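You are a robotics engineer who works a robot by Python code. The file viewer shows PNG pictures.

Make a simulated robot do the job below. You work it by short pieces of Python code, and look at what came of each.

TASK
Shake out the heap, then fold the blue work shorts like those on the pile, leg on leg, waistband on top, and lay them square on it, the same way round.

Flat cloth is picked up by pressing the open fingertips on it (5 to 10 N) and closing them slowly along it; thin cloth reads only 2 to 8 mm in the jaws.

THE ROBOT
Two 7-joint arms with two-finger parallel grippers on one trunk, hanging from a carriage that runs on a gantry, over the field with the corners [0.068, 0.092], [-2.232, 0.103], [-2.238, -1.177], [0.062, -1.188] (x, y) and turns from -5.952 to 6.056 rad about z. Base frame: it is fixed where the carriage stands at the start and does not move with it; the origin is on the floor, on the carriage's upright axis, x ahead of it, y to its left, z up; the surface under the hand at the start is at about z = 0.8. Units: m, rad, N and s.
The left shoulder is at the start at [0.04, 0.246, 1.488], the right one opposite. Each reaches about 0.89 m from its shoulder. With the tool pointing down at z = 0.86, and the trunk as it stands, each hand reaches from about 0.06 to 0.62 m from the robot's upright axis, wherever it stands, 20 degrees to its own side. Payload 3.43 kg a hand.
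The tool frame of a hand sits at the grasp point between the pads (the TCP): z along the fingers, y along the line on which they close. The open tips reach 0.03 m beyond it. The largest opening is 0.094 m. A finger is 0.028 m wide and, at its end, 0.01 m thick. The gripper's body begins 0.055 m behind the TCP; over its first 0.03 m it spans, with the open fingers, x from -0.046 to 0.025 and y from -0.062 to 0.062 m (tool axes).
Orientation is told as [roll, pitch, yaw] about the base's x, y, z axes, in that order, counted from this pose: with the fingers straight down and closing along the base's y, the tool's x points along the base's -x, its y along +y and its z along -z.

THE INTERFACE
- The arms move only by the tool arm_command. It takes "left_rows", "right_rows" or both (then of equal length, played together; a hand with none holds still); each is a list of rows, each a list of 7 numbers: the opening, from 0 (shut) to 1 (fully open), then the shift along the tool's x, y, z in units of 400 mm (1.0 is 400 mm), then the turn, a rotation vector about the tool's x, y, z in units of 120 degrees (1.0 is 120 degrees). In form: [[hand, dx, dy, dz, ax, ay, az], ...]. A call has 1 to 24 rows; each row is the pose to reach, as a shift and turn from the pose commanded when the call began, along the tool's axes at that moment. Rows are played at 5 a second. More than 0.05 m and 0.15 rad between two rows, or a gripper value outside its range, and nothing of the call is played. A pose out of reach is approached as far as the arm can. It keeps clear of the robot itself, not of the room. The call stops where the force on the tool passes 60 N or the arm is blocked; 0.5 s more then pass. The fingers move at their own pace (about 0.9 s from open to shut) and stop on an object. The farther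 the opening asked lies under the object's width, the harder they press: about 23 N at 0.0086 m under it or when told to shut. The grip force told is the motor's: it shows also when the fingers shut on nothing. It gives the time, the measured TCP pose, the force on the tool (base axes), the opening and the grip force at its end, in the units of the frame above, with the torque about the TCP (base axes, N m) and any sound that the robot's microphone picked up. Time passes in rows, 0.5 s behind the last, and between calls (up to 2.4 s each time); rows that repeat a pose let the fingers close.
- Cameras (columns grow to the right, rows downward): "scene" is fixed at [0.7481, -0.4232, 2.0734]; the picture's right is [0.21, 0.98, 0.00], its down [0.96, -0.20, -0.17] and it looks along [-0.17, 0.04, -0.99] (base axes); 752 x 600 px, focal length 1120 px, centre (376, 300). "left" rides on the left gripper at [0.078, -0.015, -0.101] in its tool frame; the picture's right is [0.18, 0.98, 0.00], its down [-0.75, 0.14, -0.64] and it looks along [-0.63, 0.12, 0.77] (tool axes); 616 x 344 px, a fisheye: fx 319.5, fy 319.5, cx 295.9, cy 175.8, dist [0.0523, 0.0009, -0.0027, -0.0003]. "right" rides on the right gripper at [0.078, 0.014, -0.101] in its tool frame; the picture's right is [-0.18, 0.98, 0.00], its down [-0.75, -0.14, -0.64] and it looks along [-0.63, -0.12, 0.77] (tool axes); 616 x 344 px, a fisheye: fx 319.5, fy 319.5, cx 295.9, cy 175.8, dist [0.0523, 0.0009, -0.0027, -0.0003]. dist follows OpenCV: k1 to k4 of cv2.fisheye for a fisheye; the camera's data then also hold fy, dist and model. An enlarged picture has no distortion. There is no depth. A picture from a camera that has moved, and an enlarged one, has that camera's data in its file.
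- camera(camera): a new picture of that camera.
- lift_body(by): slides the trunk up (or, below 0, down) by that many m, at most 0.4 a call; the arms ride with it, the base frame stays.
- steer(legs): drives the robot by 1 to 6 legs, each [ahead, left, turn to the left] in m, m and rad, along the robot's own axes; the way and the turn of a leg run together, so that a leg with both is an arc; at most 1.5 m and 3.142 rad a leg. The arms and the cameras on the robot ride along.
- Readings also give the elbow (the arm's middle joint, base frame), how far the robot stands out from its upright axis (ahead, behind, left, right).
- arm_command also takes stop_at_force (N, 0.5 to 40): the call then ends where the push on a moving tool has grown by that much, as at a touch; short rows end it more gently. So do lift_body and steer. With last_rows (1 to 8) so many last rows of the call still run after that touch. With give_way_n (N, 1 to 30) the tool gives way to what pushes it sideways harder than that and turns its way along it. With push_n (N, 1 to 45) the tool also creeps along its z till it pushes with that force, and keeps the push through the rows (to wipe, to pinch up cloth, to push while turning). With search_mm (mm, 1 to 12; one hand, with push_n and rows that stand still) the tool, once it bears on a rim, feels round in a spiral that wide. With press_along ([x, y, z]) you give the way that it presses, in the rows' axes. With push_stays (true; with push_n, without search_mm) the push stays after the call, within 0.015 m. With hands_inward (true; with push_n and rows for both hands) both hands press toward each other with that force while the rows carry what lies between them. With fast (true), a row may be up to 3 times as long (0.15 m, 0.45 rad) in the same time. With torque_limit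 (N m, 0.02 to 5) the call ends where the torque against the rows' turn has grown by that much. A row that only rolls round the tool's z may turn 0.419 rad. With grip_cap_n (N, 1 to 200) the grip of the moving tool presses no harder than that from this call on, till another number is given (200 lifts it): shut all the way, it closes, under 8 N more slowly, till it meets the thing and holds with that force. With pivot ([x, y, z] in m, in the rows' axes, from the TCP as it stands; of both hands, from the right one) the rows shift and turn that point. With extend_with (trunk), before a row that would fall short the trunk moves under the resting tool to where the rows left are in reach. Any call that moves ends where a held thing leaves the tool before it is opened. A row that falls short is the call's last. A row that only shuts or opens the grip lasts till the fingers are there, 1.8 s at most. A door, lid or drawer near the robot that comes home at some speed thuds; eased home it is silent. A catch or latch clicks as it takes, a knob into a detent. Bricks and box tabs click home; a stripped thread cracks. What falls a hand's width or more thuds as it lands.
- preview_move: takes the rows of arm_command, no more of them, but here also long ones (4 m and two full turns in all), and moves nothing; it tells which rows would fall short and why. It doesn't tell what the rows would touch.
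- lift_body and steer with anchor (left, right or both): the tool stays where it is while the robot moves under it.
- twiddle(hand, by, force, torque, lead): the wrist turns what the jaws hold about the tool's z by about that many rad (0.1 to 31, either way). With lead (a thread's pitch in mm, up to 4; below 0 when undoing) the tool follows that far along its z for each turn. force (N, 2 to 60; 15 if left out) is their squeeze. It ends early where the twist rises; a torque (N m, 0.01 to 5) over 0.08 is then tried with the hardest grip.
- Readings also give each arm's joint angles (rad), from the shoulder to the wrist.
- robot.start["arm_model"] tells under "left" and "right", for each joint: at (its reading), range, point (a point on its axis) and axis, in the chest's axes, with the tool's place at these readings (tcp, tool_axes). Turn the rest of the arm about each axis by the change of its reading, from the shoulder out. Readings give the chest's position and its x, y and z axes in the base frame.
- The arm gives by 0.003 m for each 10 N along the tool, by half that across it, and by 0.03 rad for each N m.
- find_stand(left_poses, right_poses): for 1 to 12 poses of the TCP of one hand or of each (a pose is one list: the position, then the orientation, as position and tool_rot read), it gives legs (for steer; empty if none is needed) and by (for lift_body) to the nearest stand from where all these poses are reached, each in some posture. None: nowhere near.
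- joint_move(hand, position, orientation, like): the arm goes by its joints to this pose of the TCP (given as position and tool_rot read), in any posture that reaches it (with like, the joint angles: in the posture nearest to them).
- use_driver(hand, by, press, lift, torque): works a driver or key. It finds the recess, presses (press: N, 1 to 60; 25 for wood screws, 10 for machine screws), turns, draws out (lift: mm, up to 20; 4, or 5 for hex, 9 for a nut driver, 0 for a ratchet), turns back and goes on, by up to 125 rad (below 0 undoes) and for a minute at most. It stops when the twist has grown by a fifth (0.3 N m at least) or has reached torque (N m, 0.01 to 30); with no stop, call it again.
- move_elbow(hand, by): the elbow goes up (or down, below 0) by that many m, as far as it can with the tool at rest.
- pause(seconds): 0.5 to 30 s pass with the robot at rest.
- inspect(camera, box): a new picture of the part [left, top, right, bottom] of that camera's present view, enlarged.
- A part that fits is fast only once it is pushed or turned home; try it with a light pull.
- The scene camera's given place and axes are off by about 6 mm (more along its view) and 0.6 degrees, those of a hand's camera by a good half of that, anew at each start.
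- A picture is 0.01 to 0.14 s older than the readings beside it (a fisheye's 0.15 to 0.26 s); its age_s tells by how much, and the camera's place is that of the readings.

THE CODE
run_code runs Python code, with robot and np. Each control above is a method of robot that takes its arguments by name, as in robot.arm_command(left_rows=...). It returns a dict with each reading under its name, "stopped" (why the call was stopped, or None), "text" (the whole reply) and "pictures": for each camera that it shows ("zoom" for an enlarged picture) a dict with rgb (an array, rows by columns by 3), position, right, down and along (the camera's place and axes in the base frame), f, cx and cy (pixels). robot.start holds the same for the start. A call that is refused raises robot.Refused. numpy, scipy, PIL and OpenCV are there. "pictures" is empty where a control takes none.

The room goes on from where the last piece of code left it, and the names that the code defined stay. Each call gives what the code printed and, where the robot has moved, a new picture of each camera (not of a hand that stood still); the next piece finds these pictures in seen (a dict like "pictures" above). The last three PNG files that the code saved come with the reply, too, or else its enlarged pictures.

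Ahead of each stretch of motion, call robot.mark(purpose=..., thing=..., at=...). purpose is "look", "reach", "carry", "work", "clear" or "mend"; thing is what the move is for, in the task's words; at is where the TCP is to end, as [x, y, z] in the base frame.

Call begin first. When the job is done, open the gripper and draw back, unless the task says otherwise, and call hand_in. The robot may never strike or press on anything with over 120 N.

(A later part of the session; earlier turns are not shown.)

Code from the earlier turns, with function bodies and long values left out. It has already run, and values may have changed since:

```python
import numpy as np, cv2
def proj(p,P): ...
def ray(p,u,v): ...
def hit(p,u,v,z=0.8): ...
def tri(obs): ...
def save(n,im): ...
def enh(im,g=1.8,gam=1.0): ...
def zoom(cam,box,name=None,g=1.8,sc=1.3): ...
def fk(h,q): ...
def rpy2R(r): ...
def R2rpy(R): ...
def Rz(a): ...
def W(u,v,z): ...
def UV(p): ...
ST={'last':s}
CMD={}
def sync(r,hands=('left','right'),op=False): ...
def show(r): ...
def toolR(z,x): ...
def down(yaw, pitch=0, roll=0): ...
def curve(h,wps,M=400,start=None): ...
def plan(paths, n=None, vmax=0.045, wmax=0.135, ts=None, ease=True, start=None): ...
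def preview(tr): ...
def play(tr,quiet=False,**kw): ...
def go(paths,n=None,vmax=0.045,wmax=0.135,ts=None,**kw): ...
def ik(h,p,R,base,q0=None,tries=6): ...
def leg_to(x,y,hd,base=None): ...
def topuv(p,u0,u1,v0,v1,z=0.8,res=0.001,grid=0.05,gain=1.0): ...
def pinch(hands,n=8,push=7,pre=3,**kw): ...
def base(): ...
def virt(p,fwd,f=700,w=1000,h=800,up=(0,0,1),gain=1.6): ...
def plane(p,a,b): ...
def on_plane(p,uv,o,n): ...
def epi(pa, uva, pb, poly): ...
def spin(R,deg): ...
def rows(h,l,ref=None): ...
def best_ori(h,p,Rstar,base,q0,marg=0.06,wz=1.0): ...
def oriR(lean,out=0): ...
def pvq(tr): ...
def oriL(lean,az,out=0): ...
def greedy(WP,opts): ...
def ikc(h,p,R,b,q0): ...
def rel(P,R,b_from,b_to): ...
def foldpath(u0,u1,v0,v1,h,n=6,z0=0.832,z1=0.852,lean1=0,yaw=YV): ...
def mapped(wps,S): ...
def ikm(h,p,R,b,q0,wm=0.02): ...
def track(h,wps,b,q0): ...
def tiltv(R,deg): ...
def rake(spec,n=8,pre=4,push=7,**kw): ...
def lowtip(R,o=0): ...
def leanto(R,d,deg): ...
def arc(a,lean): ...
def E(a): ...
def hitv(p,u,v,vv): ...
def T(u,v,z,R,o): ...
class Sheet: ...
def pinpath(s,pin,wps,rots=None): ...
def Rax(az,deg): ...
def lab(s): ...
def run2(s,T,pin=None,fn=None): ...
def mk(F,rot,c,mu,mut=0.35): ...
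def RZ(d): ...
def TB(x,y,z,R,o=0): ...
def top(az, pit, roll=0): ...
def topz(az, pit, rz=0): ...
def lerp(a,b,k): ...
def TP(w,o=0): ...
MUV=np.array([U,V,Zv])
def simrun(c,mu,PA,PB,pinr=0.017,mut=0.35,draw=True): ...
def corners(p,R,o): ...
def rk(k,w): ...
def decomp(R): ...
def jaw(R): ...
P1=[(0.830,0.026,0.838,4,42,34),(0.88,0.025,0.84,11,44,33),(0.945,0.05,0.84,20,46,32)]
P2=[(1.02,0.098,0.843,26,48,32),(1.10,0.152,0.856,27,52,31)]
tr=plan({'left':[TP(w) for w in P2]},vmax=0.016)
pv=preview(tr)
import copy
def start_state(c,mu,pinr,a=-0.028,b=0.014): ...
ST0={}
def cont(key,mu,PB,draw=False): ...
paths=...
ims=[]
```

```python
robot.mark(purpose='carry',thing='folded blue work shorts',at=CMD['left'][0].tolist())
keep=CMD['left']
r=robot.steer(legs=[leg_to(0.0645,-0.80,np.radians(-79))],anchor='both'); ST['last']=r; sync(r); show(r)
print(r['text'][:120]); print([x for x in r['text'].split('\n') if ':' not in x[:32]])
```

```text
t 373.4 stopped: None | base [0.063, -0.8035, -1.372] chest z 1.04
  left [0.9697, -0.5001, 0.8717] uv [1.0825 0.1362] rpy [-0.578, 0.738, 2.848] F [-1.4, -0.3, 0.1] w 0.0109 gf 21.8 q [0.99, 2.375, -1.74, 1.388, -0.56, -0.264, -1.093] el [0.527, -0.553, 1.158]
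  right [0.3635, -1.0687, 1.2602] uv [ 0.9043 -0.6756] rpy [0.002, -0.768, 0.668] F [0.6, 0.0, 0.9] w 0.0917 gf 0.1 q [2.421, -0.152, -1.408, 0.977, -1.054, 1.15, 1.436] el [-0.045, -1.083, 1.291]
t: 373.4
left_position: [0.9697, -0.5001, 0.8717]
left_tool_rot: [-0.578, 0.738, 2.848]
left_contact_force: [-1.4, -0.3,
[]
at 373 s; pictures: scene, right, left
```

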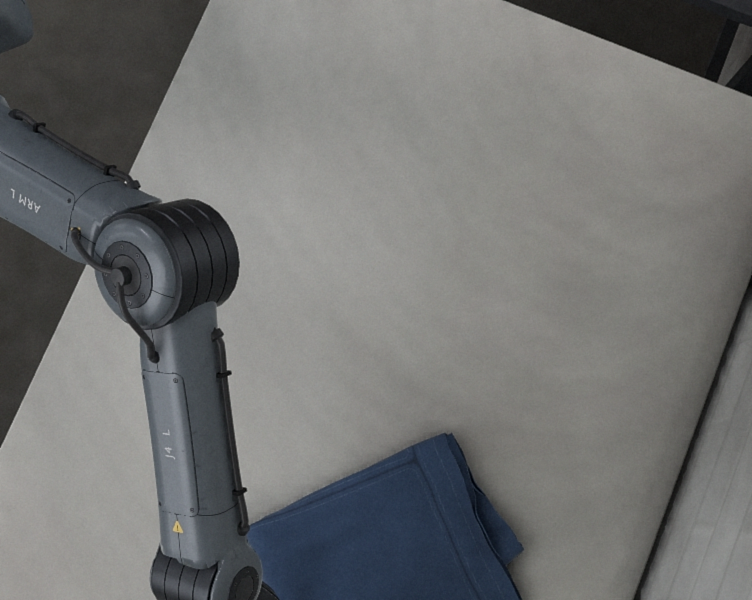

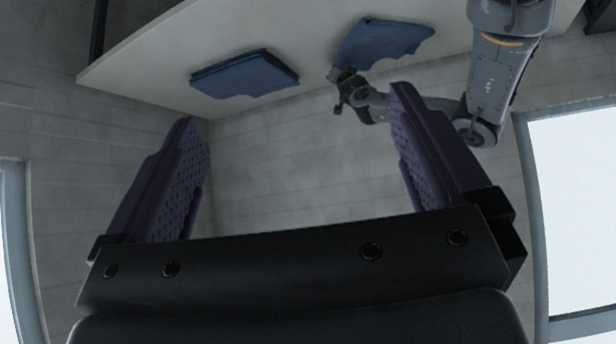

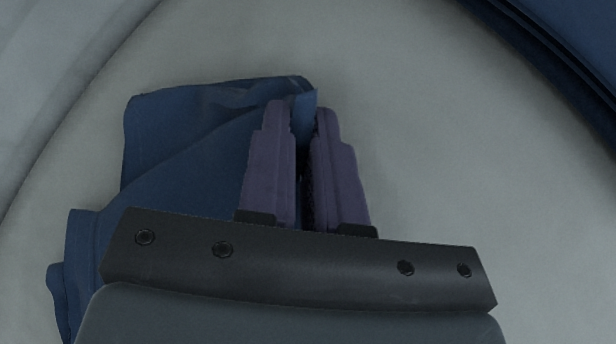

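```python
P3=[(1.15,0.185,0.885,30,54,30),(1.212,0.208,0.899,29,57,30),(1.30,0.178,0.893,21,61,30)]
P4=[(1.39,0.073,0.882,7,62,32),(1.478,-0.04,0.868,-3,63,35)]
pv=preview(plan({'left':[TP(w) for w in P3+P4]},vmax=0.025))
tr=plan({'left':[TP(w) for w in P3]},vmax=0.013)
pv=preview(tr)
if 'every row' in pv['text']:
    robot.mark(purpose='carry',thing='folded blue work shorts',at=TP(P3[-1])[0].tolist())
    r=play(tr)
    pr=zoom('right',[200,0,400,130],'c.png',g=1.7,sc=1.3)
    save('b.png',topuv(pr,0.9,1.6,-0.2,0.42,z=0.825,res=0.0008,gain=1.7))
    pl=robot.camera(camera='left')['pictures']['left']; save('a.png',topuv(pl,0.95,1.5,-0.1,0.42,z=0.82,res=0.0007,gain=1.7))
```

```text
23 rows; every row is in reach
21 rows; every row is in reach
t 378.1 stopped: None | base [0.063, -0.8036, -1.372] chest z 1.04
  left [1.148, -0.5975, 0.9075] uv [1.2847 0.1567] rpy [-0.735, 0.862, 2.634] F [-1.4, 2.3, -0.6] w 0.0109 gf 21.5 q [0.691, 1.686, -1.428, 0.316, -0.485, 0.044, -1.271] el [0.646, -0.72, 1.049]
  right [0.3638, -1.0687, 1.2598] uv [ 0.9045 -0.6755] rpy [0.003, -0.768, 0.667] F [-0.3, -0.3, 2.1] w 0.0917 gf 0.2 q [2.421, -0.154, -1.41, 0.976, -1.052, 1.152, 1.436] el [-0.045, -1.082, 1.291]
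at 378 s; pictures: scene, left, c.png, b.png, a.png
```

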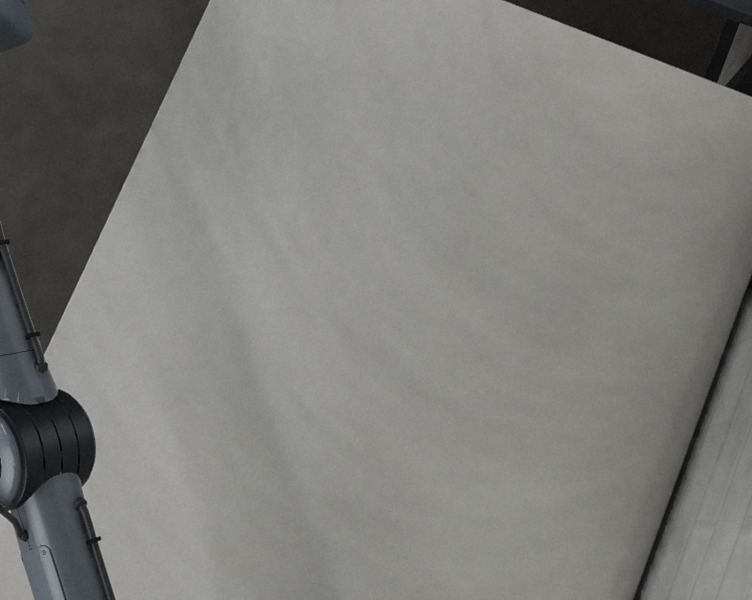

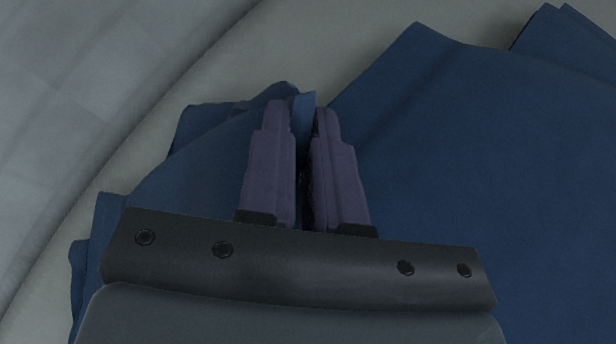

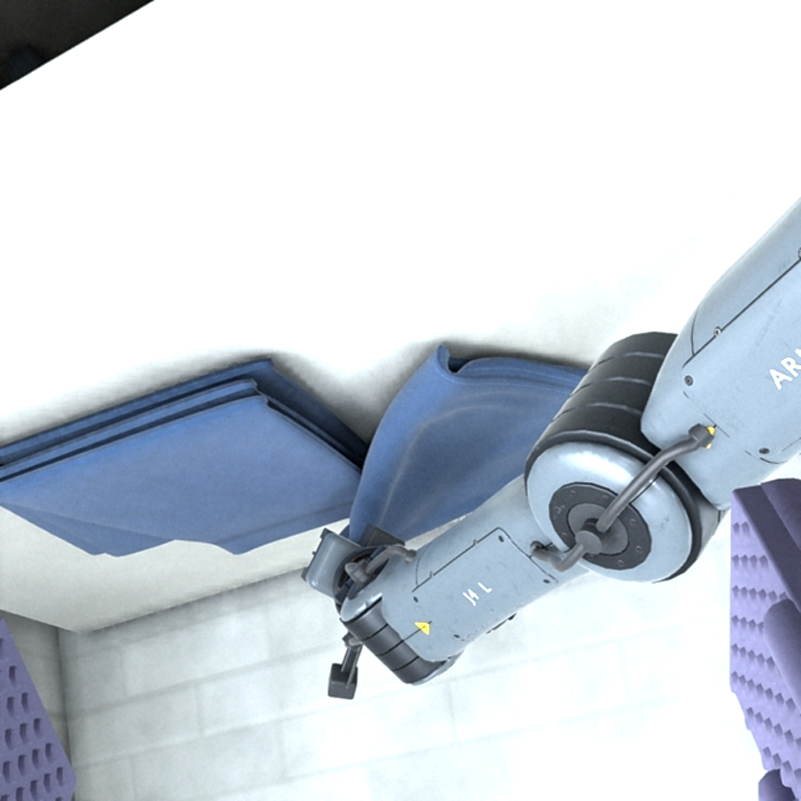

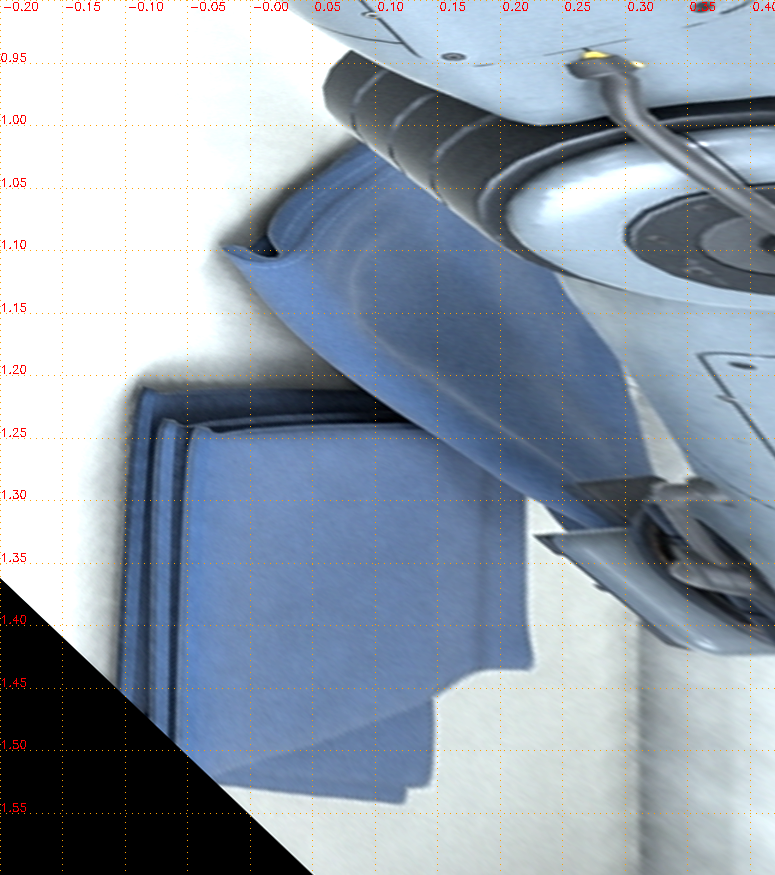

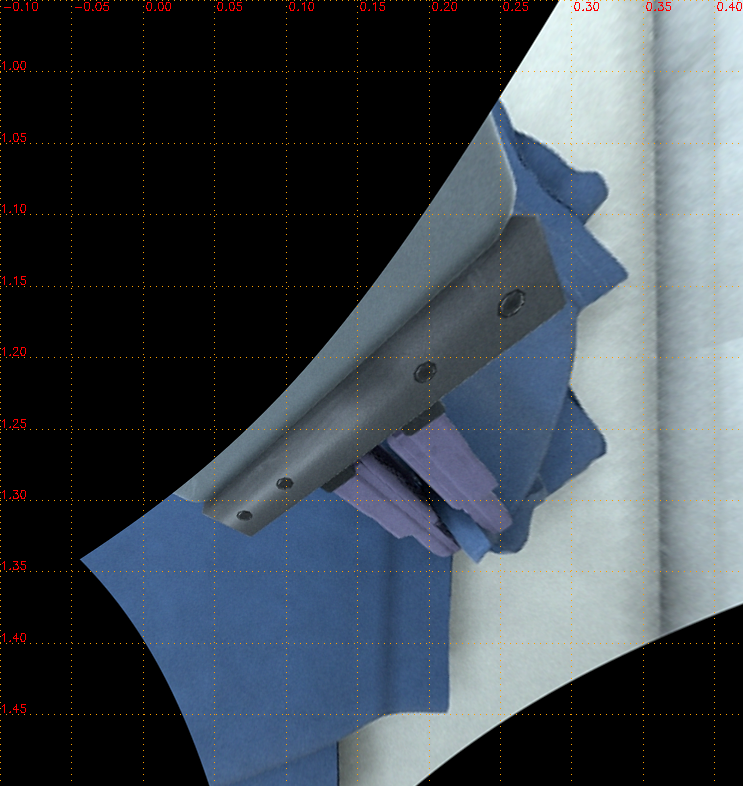

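```python
P4a=[(1.35,0.122,0.889,13,62,31),(1.405,0.052,0.882,5,62,32)]
tr=plan({'left':[TP(w) for w in P4a]},vmax=0.012)
pv=preview(tr)
if 'every row' in pv['text']:
    robot.mark(purpose='carry',thing='folded blue work shorts',at=TP(P4a[-1])[0].tolist())
    r=play(tr)
    pr=zoom('right',[180,0,380,130],'c.png',g=1.7,sc=1.3)
    save('b.png',topuv(pr,0.95,1.6,-0.2,0.42,z=0.835,res=0.0008,gain=1.7))
    pl=robot.camera(camera='left')['pictures']['left']; save('a.png',topuv(pl,1.05,1.6,-0.15,0.42,z=0.84,res=0.0007,gain=1.7))
```

```text
15 rows; every row is in reach
t 381.8 stopped: None | base [0.063, -0.8036, -1.372] chest z 1.0385
  left [1.1617, -0.7545, 0.8964] uv [1.3848 0.035 ] rpy [-0.785, 0.845, 2.3] F [-3.0, 5.2, -0.9] w 0.011 gf 21.7 q [0.85, 1.672, -1.196, 0.553, -0.461, -0.155, -1.665] el [0.647, -0.725, 1.051]
  right [0.3637, -1.0688, 1.2602] uv [ 0.9045 -0.6756] rpy [0.003, -0.768, 0.667] F [0.3, 0.2, 1.4] w 0.0917 gf 0.0 q [2.426, -0.157, -1.414, 0.969, -1.052, 1.159, 1.435] el [-0.044, -1.081, 1.291]
at 382 s; pictures: scene, left, c.png, b.png, a.png
```

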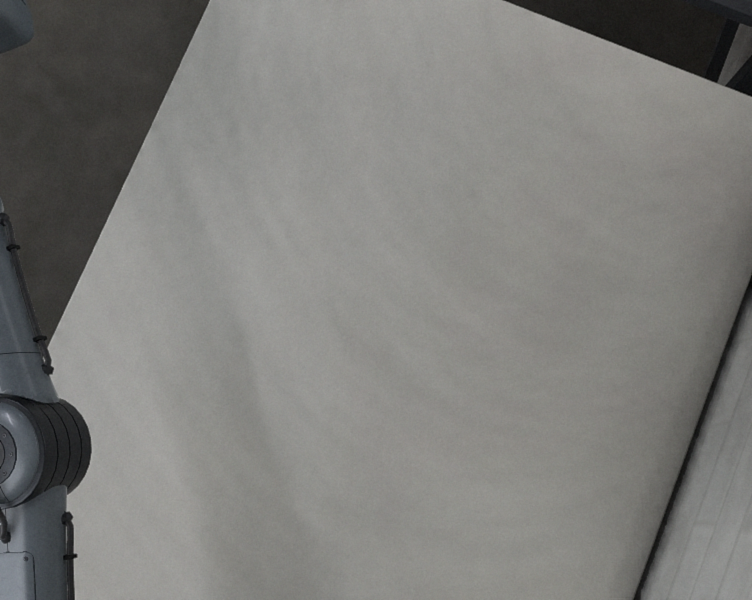

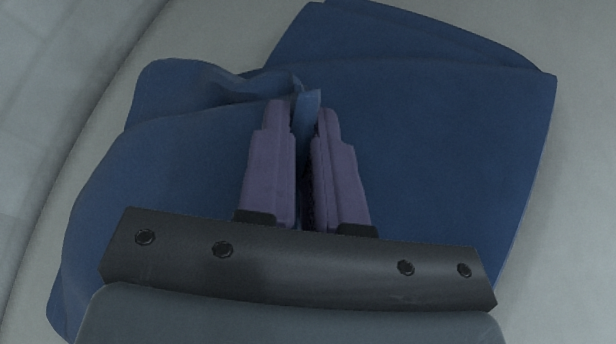

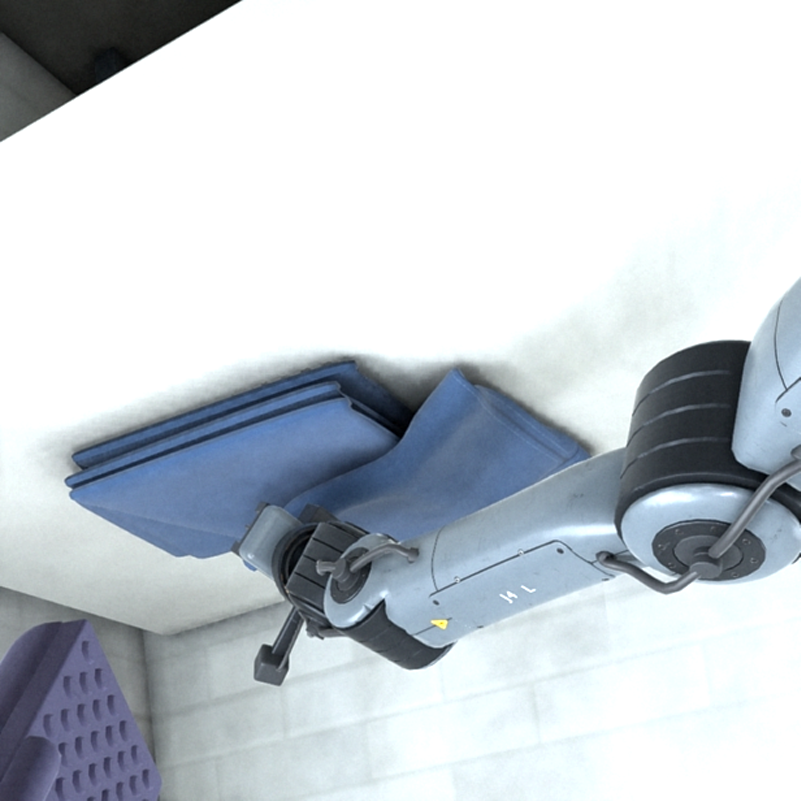

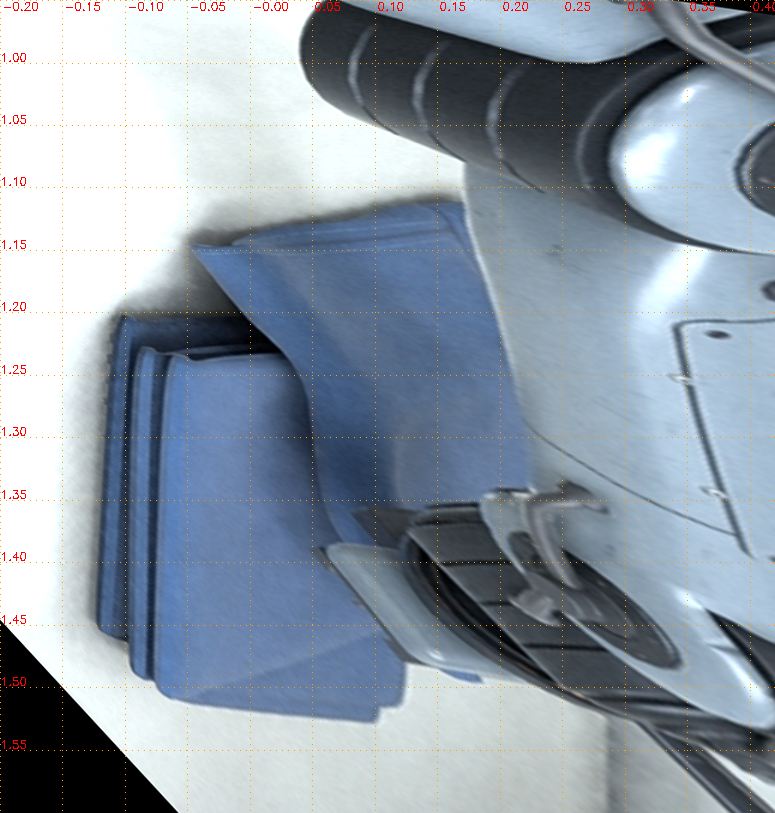

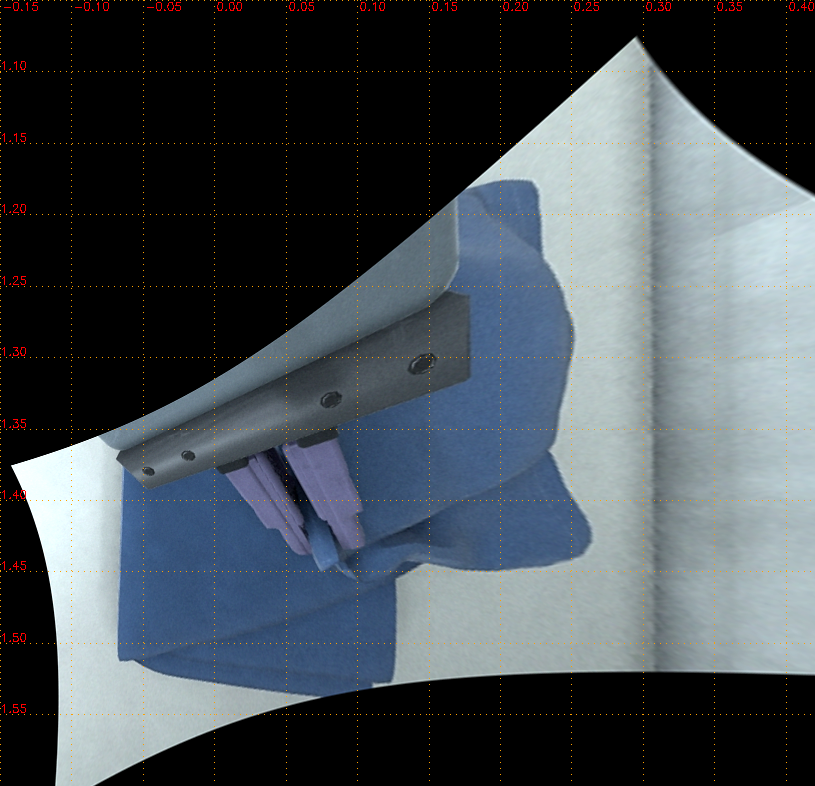

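```python
P4b=[(1.445,0.003,0.877,0,63,33),(1.480,-0.040,0.869,-4,64,35)]
tr=plan({'left':[TP(w) for w in P4b]},vmax=0.012)
pv=preview(tr)
if 'every row' in pv['text']:
    robot.mark(purpose='carry',thing='folded blue work shorts',at=TP(P4b[-1])[0].tolist())
    r=play(tr)
    pr=zoom('right',[175,15,335,125],'c.png',g=1.7,sc=1.4)
    save('b.png',topuv(pr,1.1,1.62,-0.18,0.35,z=0.845,res=0.0007,gain=1.7))
    pl=robot.camera(camera='left')['pictures']['left']; save('a.png',topuv(pl,1.1,1.62,-0.18,0.35,z=0.845,res=0.0007,gain=1.7))
```

```text
11 rows; every row is in reach
t 384.5 stopped: None | base [0.063, -0.8036, -1.372] chest z 1.0385
  left [1.1708, -0.8678, 0.8832] uv [ 1.4564 -0.0533] rpy [-0.873, 0.831, 2.052] F [-3.5, 5.5, 1.8] w 0.011 gf 21.5 q [0.988, 1.456, -0.991, 0.396, -0.394, -0.202, -2.108] el [0.653, -0.785, 1.017]
  right [0.3639, -1.0684, 1.2601] uv [ 0.9045 -0.6752] rpy [0.003, -0.768, 0.667] F [-0.2, 0.1, 1.6] w 0.0917 gf 0.1 q [2.426, -0.157, -1.414, 0.969, -1.052, 1.159, 1.435] el [-0.044, -1.081, 1.291]
at 384 s; pictures: scene, left, c.png, b.png, a.png
```

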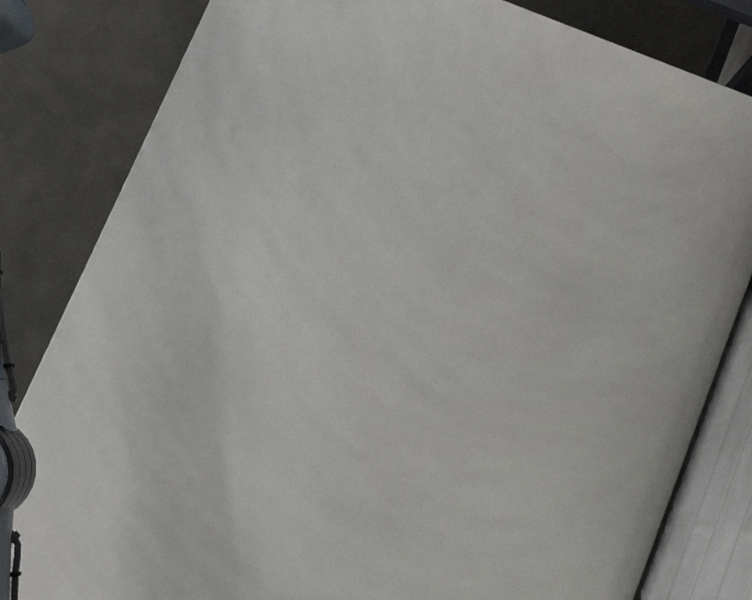

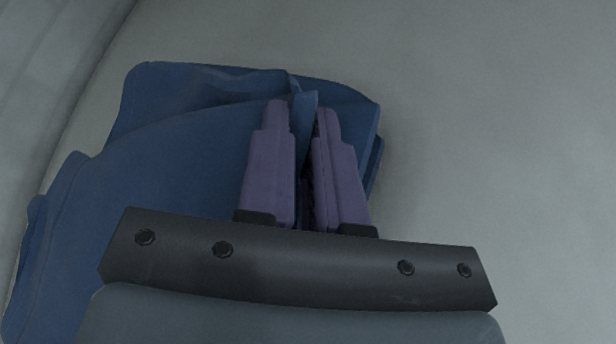

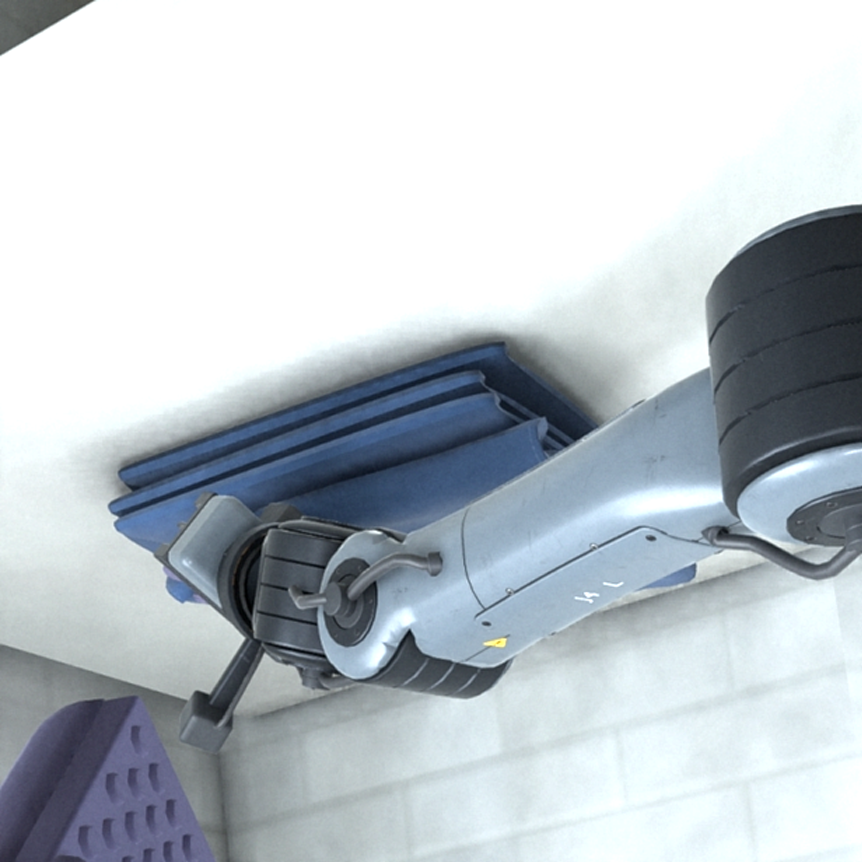

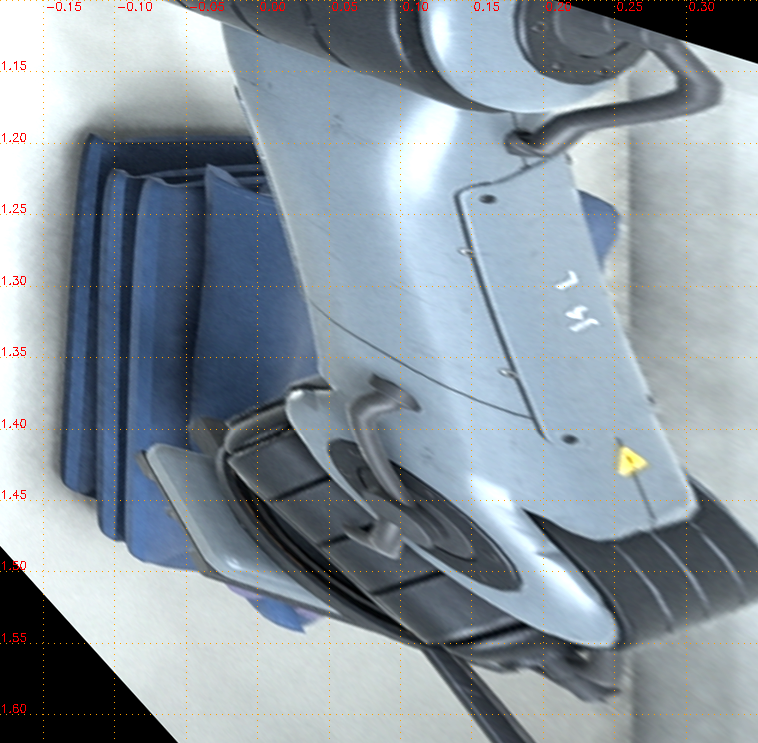

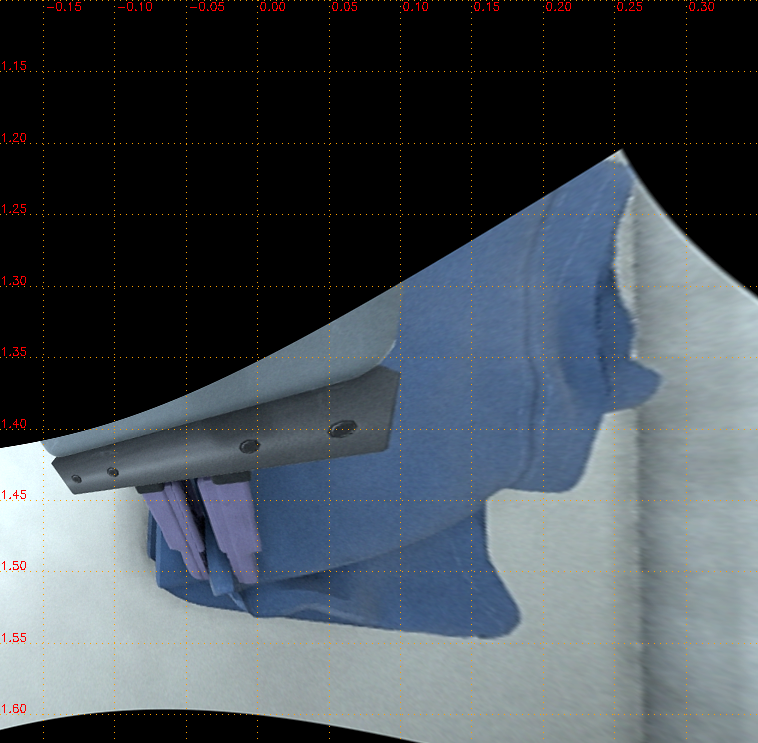

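```python
Rr=CMD['left'][1]
def low(p,R,o):
    w=max(o*0.094,0.011)/2; out=[]
    for s_ in (1,-1):
        pts=np.array([UV(p+R@np.array([x,s_*y,0.03])) for x in (-0.014,0.014) for y in (w,w+0.01)]); out.append(pts[pts[:,2].argmin()].round(3))
    return out
for w,o in [((1.480,-0.040,0.869),0),((1.479,-0.044,0.868),0.25),((1.475,-0.058,0.868),0.5),((1.465,-0.08,0.872),0.55),((1.44,-0.10,0.90),0.6)]:
    p,R,_=T(*w,Rr,o); print(w,o,low(p,R,o))
pl=zoom('left',[230,40,420,230],'a.png',g=2.4,sc=1.3)
pl2=zoom('left',[0,40,240,280],'b.png',g=2.4,sc=1.3)
```

```text
(1.48, -0.04, 0.869) 0 [array([ 1.475, -0.048,  0.851]), array([ 1.47 , -0.031,  0.862])]
(1.479, -0.044, 0.868) 0.25 [array([ 1.475, -0.058,  0.846]), array([ 1.468, -0.03 ,  0.864])]
(1.475, -0.058, 0.868) 0.5 [array([ 1.473, -0.082,  0.84 ]), array([ 1.462, -0.034,  0.87 ])]
(1.465, -0.08, 0.872) 0.55 [array([ 1.464, -0.106,  0.843]), array([ 1.452, -0.054,  0.875])]
(1.44, -0.1, 0.9) 0.6 [array([ 1.439, -0.128,  0.87 ]), array([ 1.426, -0.072,  0.904])]
at 384 s; pictures: a.png, b.png
```

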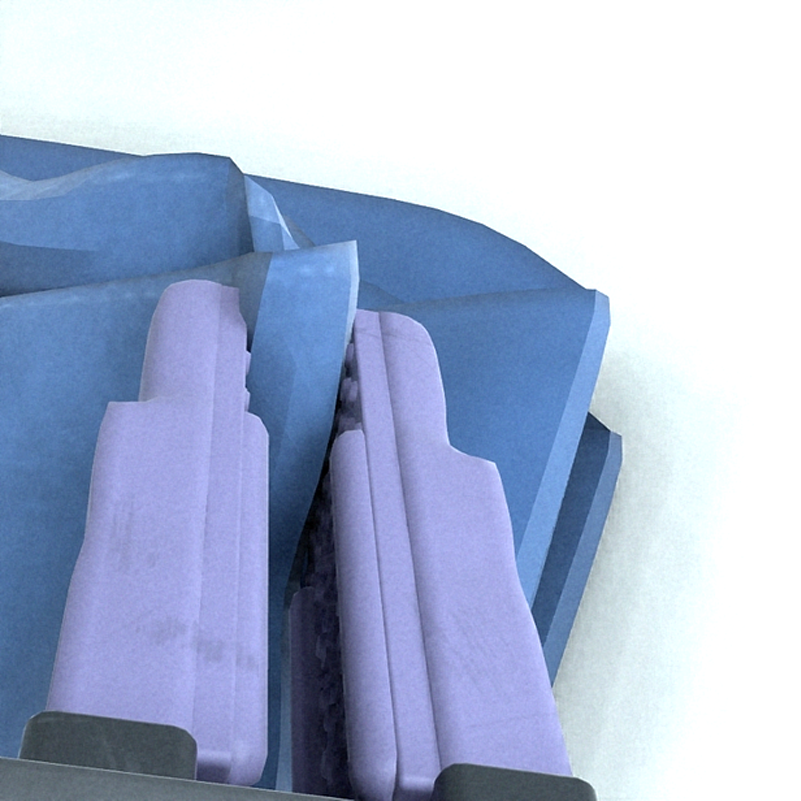

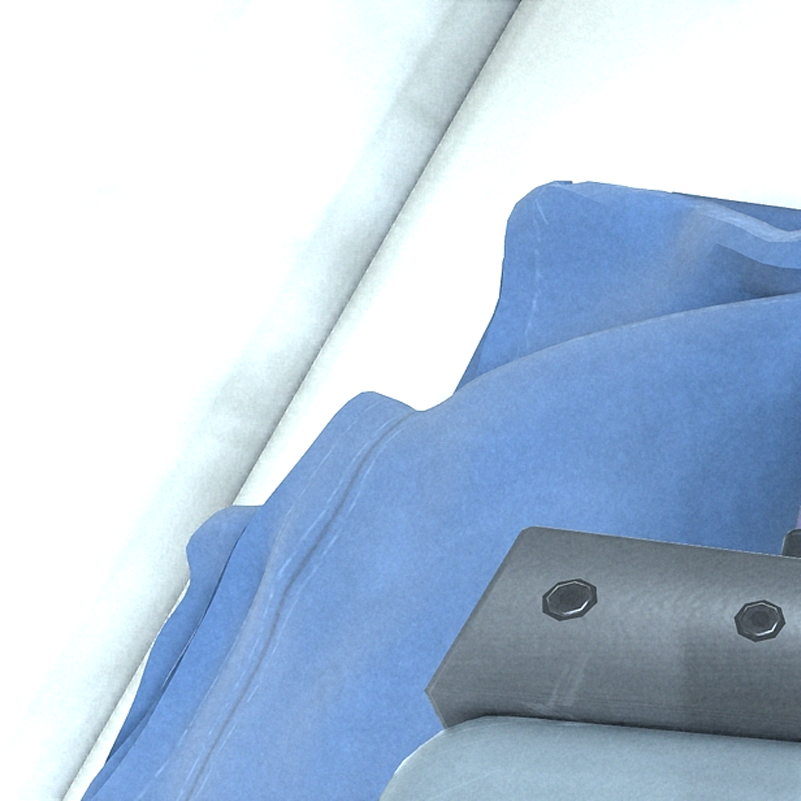

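```python
pts=[T(1.480,-0.043,0.867,Rr,0.0),T(1.479,-0.048,0.869,Rr,0.25),T(1.476,-0.064,0.870,Rr,0.5),T(1.472,-0.09,0.873,Rr,0.55),T(1.485,-0.15,0.905,topz(-8,63,35),0.6)]
tr=plan({'left':pts},ts=[0,1,4,7,10,15],n=15,ease=False)
pv=preview(tr)
if 'every row' in pv['text']:
    robot.mark(purpose='clear',thing='folded blue work shorts',at=pts[-1][0].tolist())
    r=play(tr)
    pr=zoom('right',[175,15,335,125],'c.png',g=1.7,sc=1.4)
    pl=zoom('left',[60,0,300,200],'a.png',g=2.2,sc=1.4); PLa=pl
```

```text
15 rows; every row is in reach
t 387.9 stopped: None | base [0.063, -0.8036, -1.372] chest z 1.0385
  left [1.1133, -0.961, 0.919] uv [ 1.4617 -0.1627] rpy [-0.845, 0.822, 2.005] F [-1.5, 2.7, 1.3] w 0.0557 gf 0.0 q [0.92, 1.595, -0.929, 0.892, -0.539, -0.457, -1.904] el [0.651, -0.745, 1.043]
  right [0.3638, -1.0687, 1.2603] uv [ 0.9045 -0.6755] rpy [0.003, -0.768, 0.667] F [-0.2, 0.7, 1.1] w 0.0917 gf 0.1 q [2.426, -0.157, -1.414, 0.969, -1.052, 1.159, 1.435] el [-0.044, -1.081, 1.291]
at 388 s; pictures: scene, left, c.png, a.png
```

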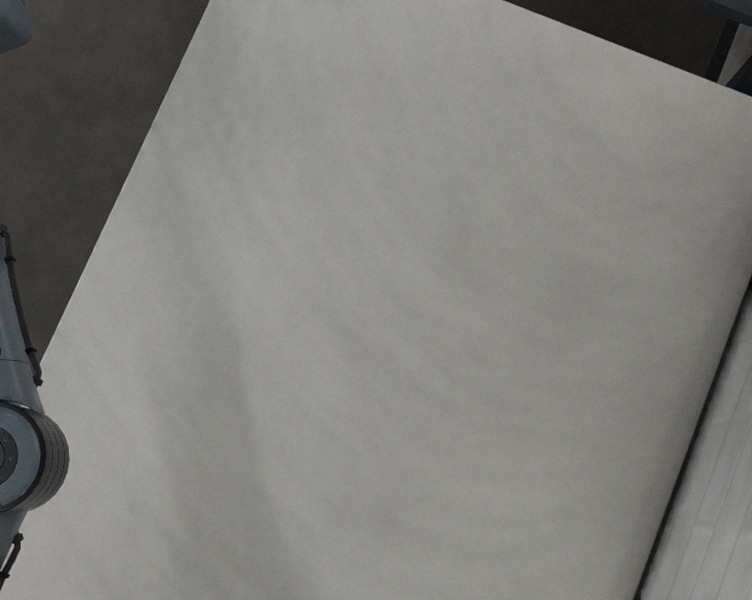

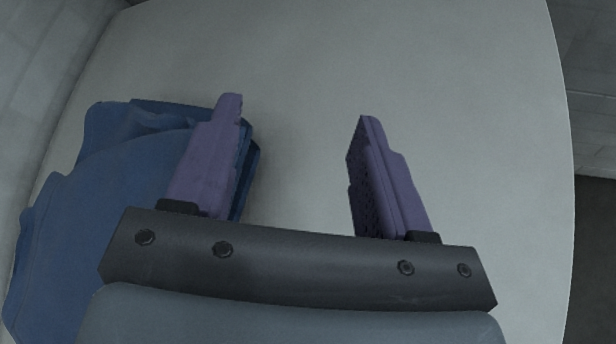

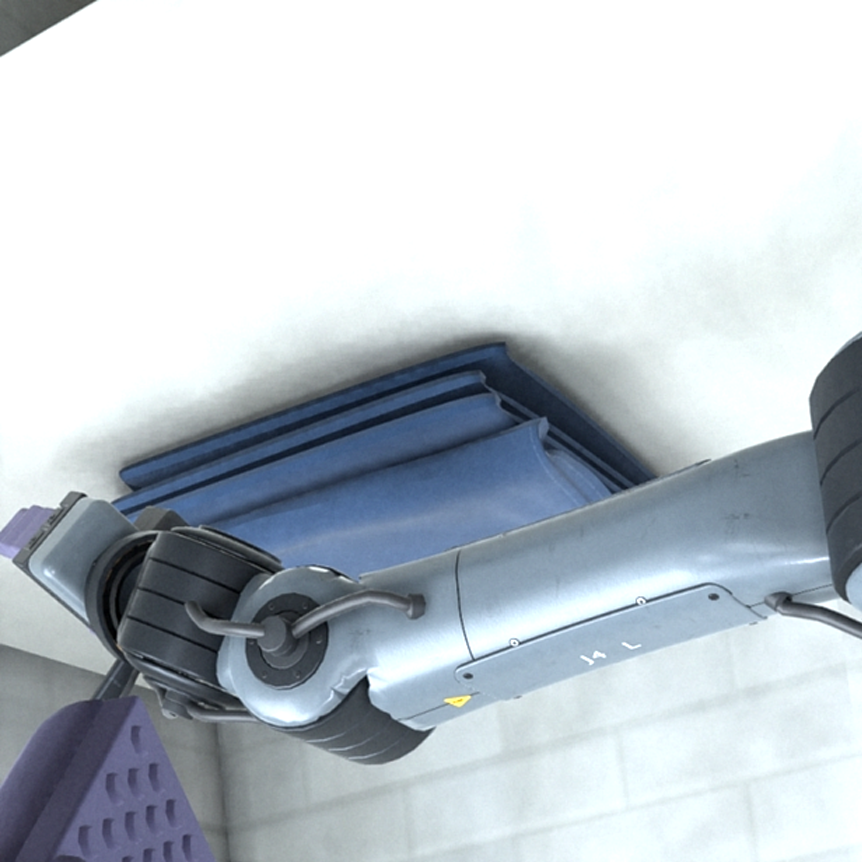

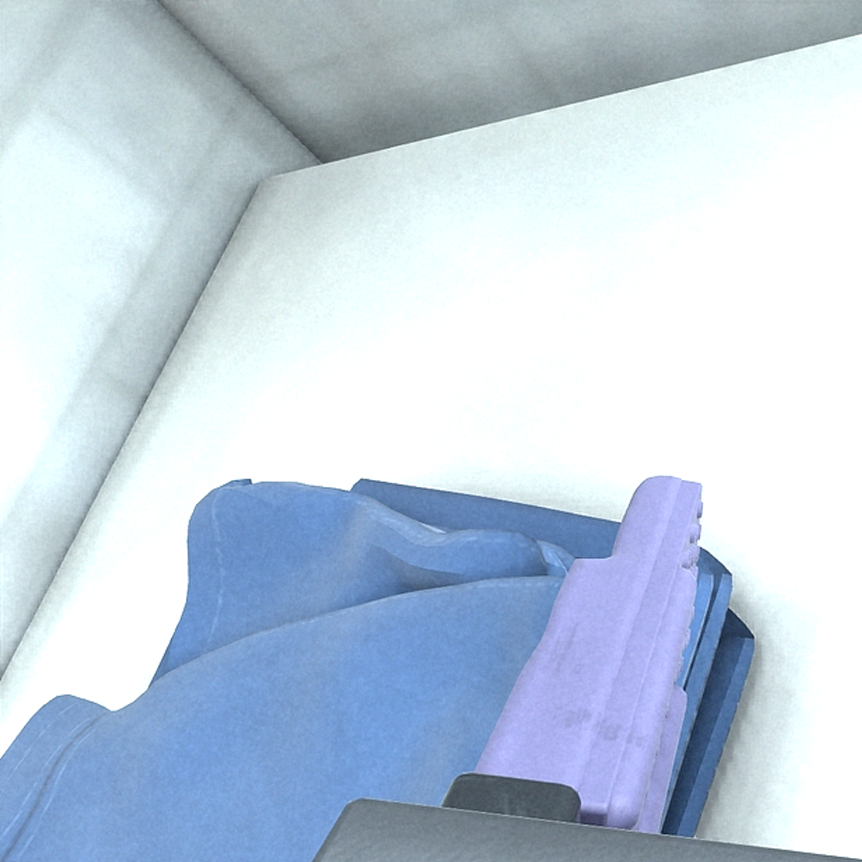

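```python
p1=zoom('left',[70,85,130,145],'a.png',g=2.6,sc=1.3)
p2=zoom('left',[115,85,225,150],'b.png',g=2.6,sc=1.3)
pl=robot.camera(camera='left')['pictures']['left']; save('c.png',topuv(pl,1.1,1.62,-0.18,0.35,z=0.855,res=0.0007,gain=2.0))
print(UV(pl['position']))
```

```text
[ 1.4235 -0.2176  1.0289]
at 388 s; pictures: a.png, b.png, c.png
```

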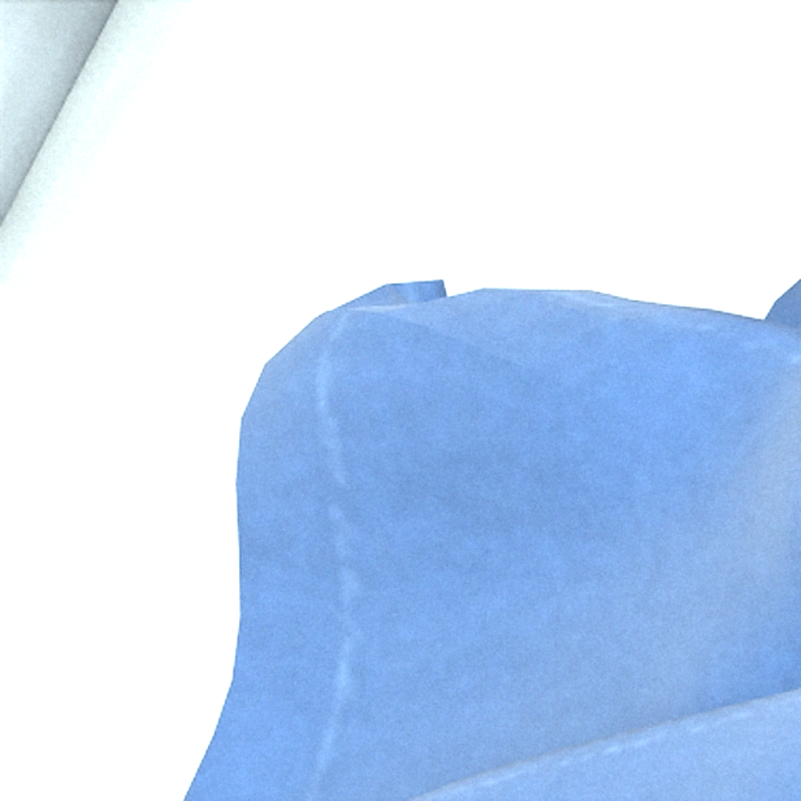

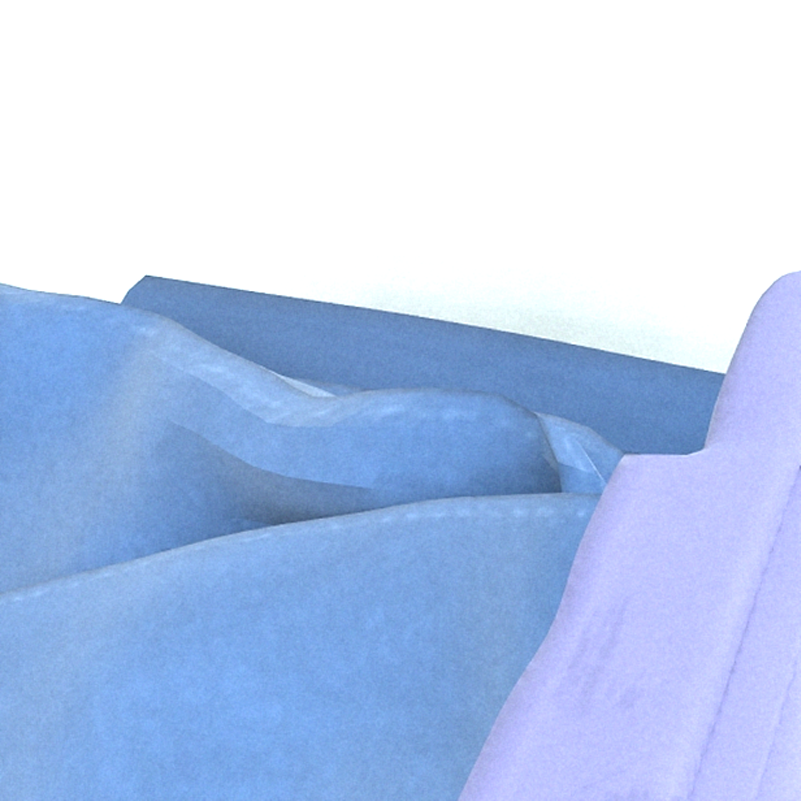

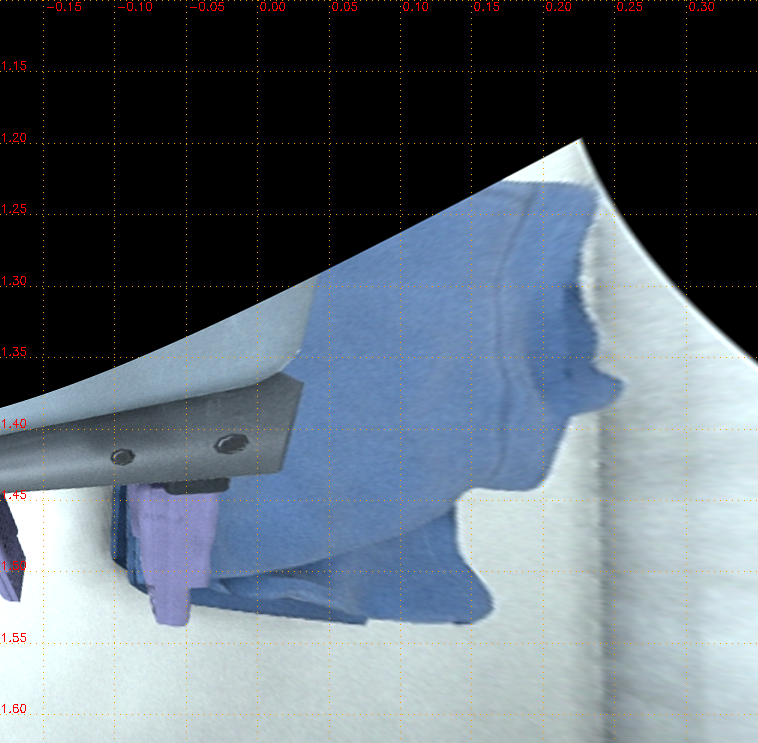

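```python
pts=[T(1.42,-0.13,1.0,topz(-4,60,20),0.6),T(1.27,-0.03,1.10,topz(0,56,5),0.6)]
tr=plan({'left':pts},vmax=0.035)
pv=preview(tr)
if 'every row' in pv['text']:
    robot.mark(purpose='reach',thing='near end of the fold of the blue work shorts',at=pts[-1][0].tolist())
    r=play(tr)
    pr=zoom('right',[175,15,335,125],'c.png',g=1.7,sc=1.4); PRb=pr
    save('b.png',topuv(pr,1.1,1.62,-0.18,0.35,z=0.85,res=0.0007,gain=1.7))
    pl=zoom('left',[110,0,450,230]); PLb=pl; save('a.png',topuv(pl,1.1,1.62,-0.18,0.35,z=0.85,res=0.0006,gain=2.0))
```

```text
11 rows; every row is in reach
t 390.5 stopped: None | base [0.063, -0.8036, -1.372] chest z 1.0391
  left [1.0056, -0.7429, 1.1172] uv [ 1.2495 -0.0438] rpy [-0.131, 0.97, 2.981] F [-1.1, 1.1, 0.5] w 0.0557 gf 0.1 q [1.255, 2.054, -0.665, 1.223, -1.3, -0.543, -1.333] el [0.591, -0.605, 1.106]
  right [0.3638, -1.0691, 1.2603] uv [ 0.9048 -0.6758] rpy [0.003, -0.768, 0.667] F [-1.0, 0.2, 0.6] w 0.0917 gf 0.1 q [2.423, -0.155, -1.412, 0.97, -1.052, 1.157, 1.435] el [-0.044, -1.082, 1.291]
at 391 s; pictures: scene, left, c.png, b.png, a.png
```

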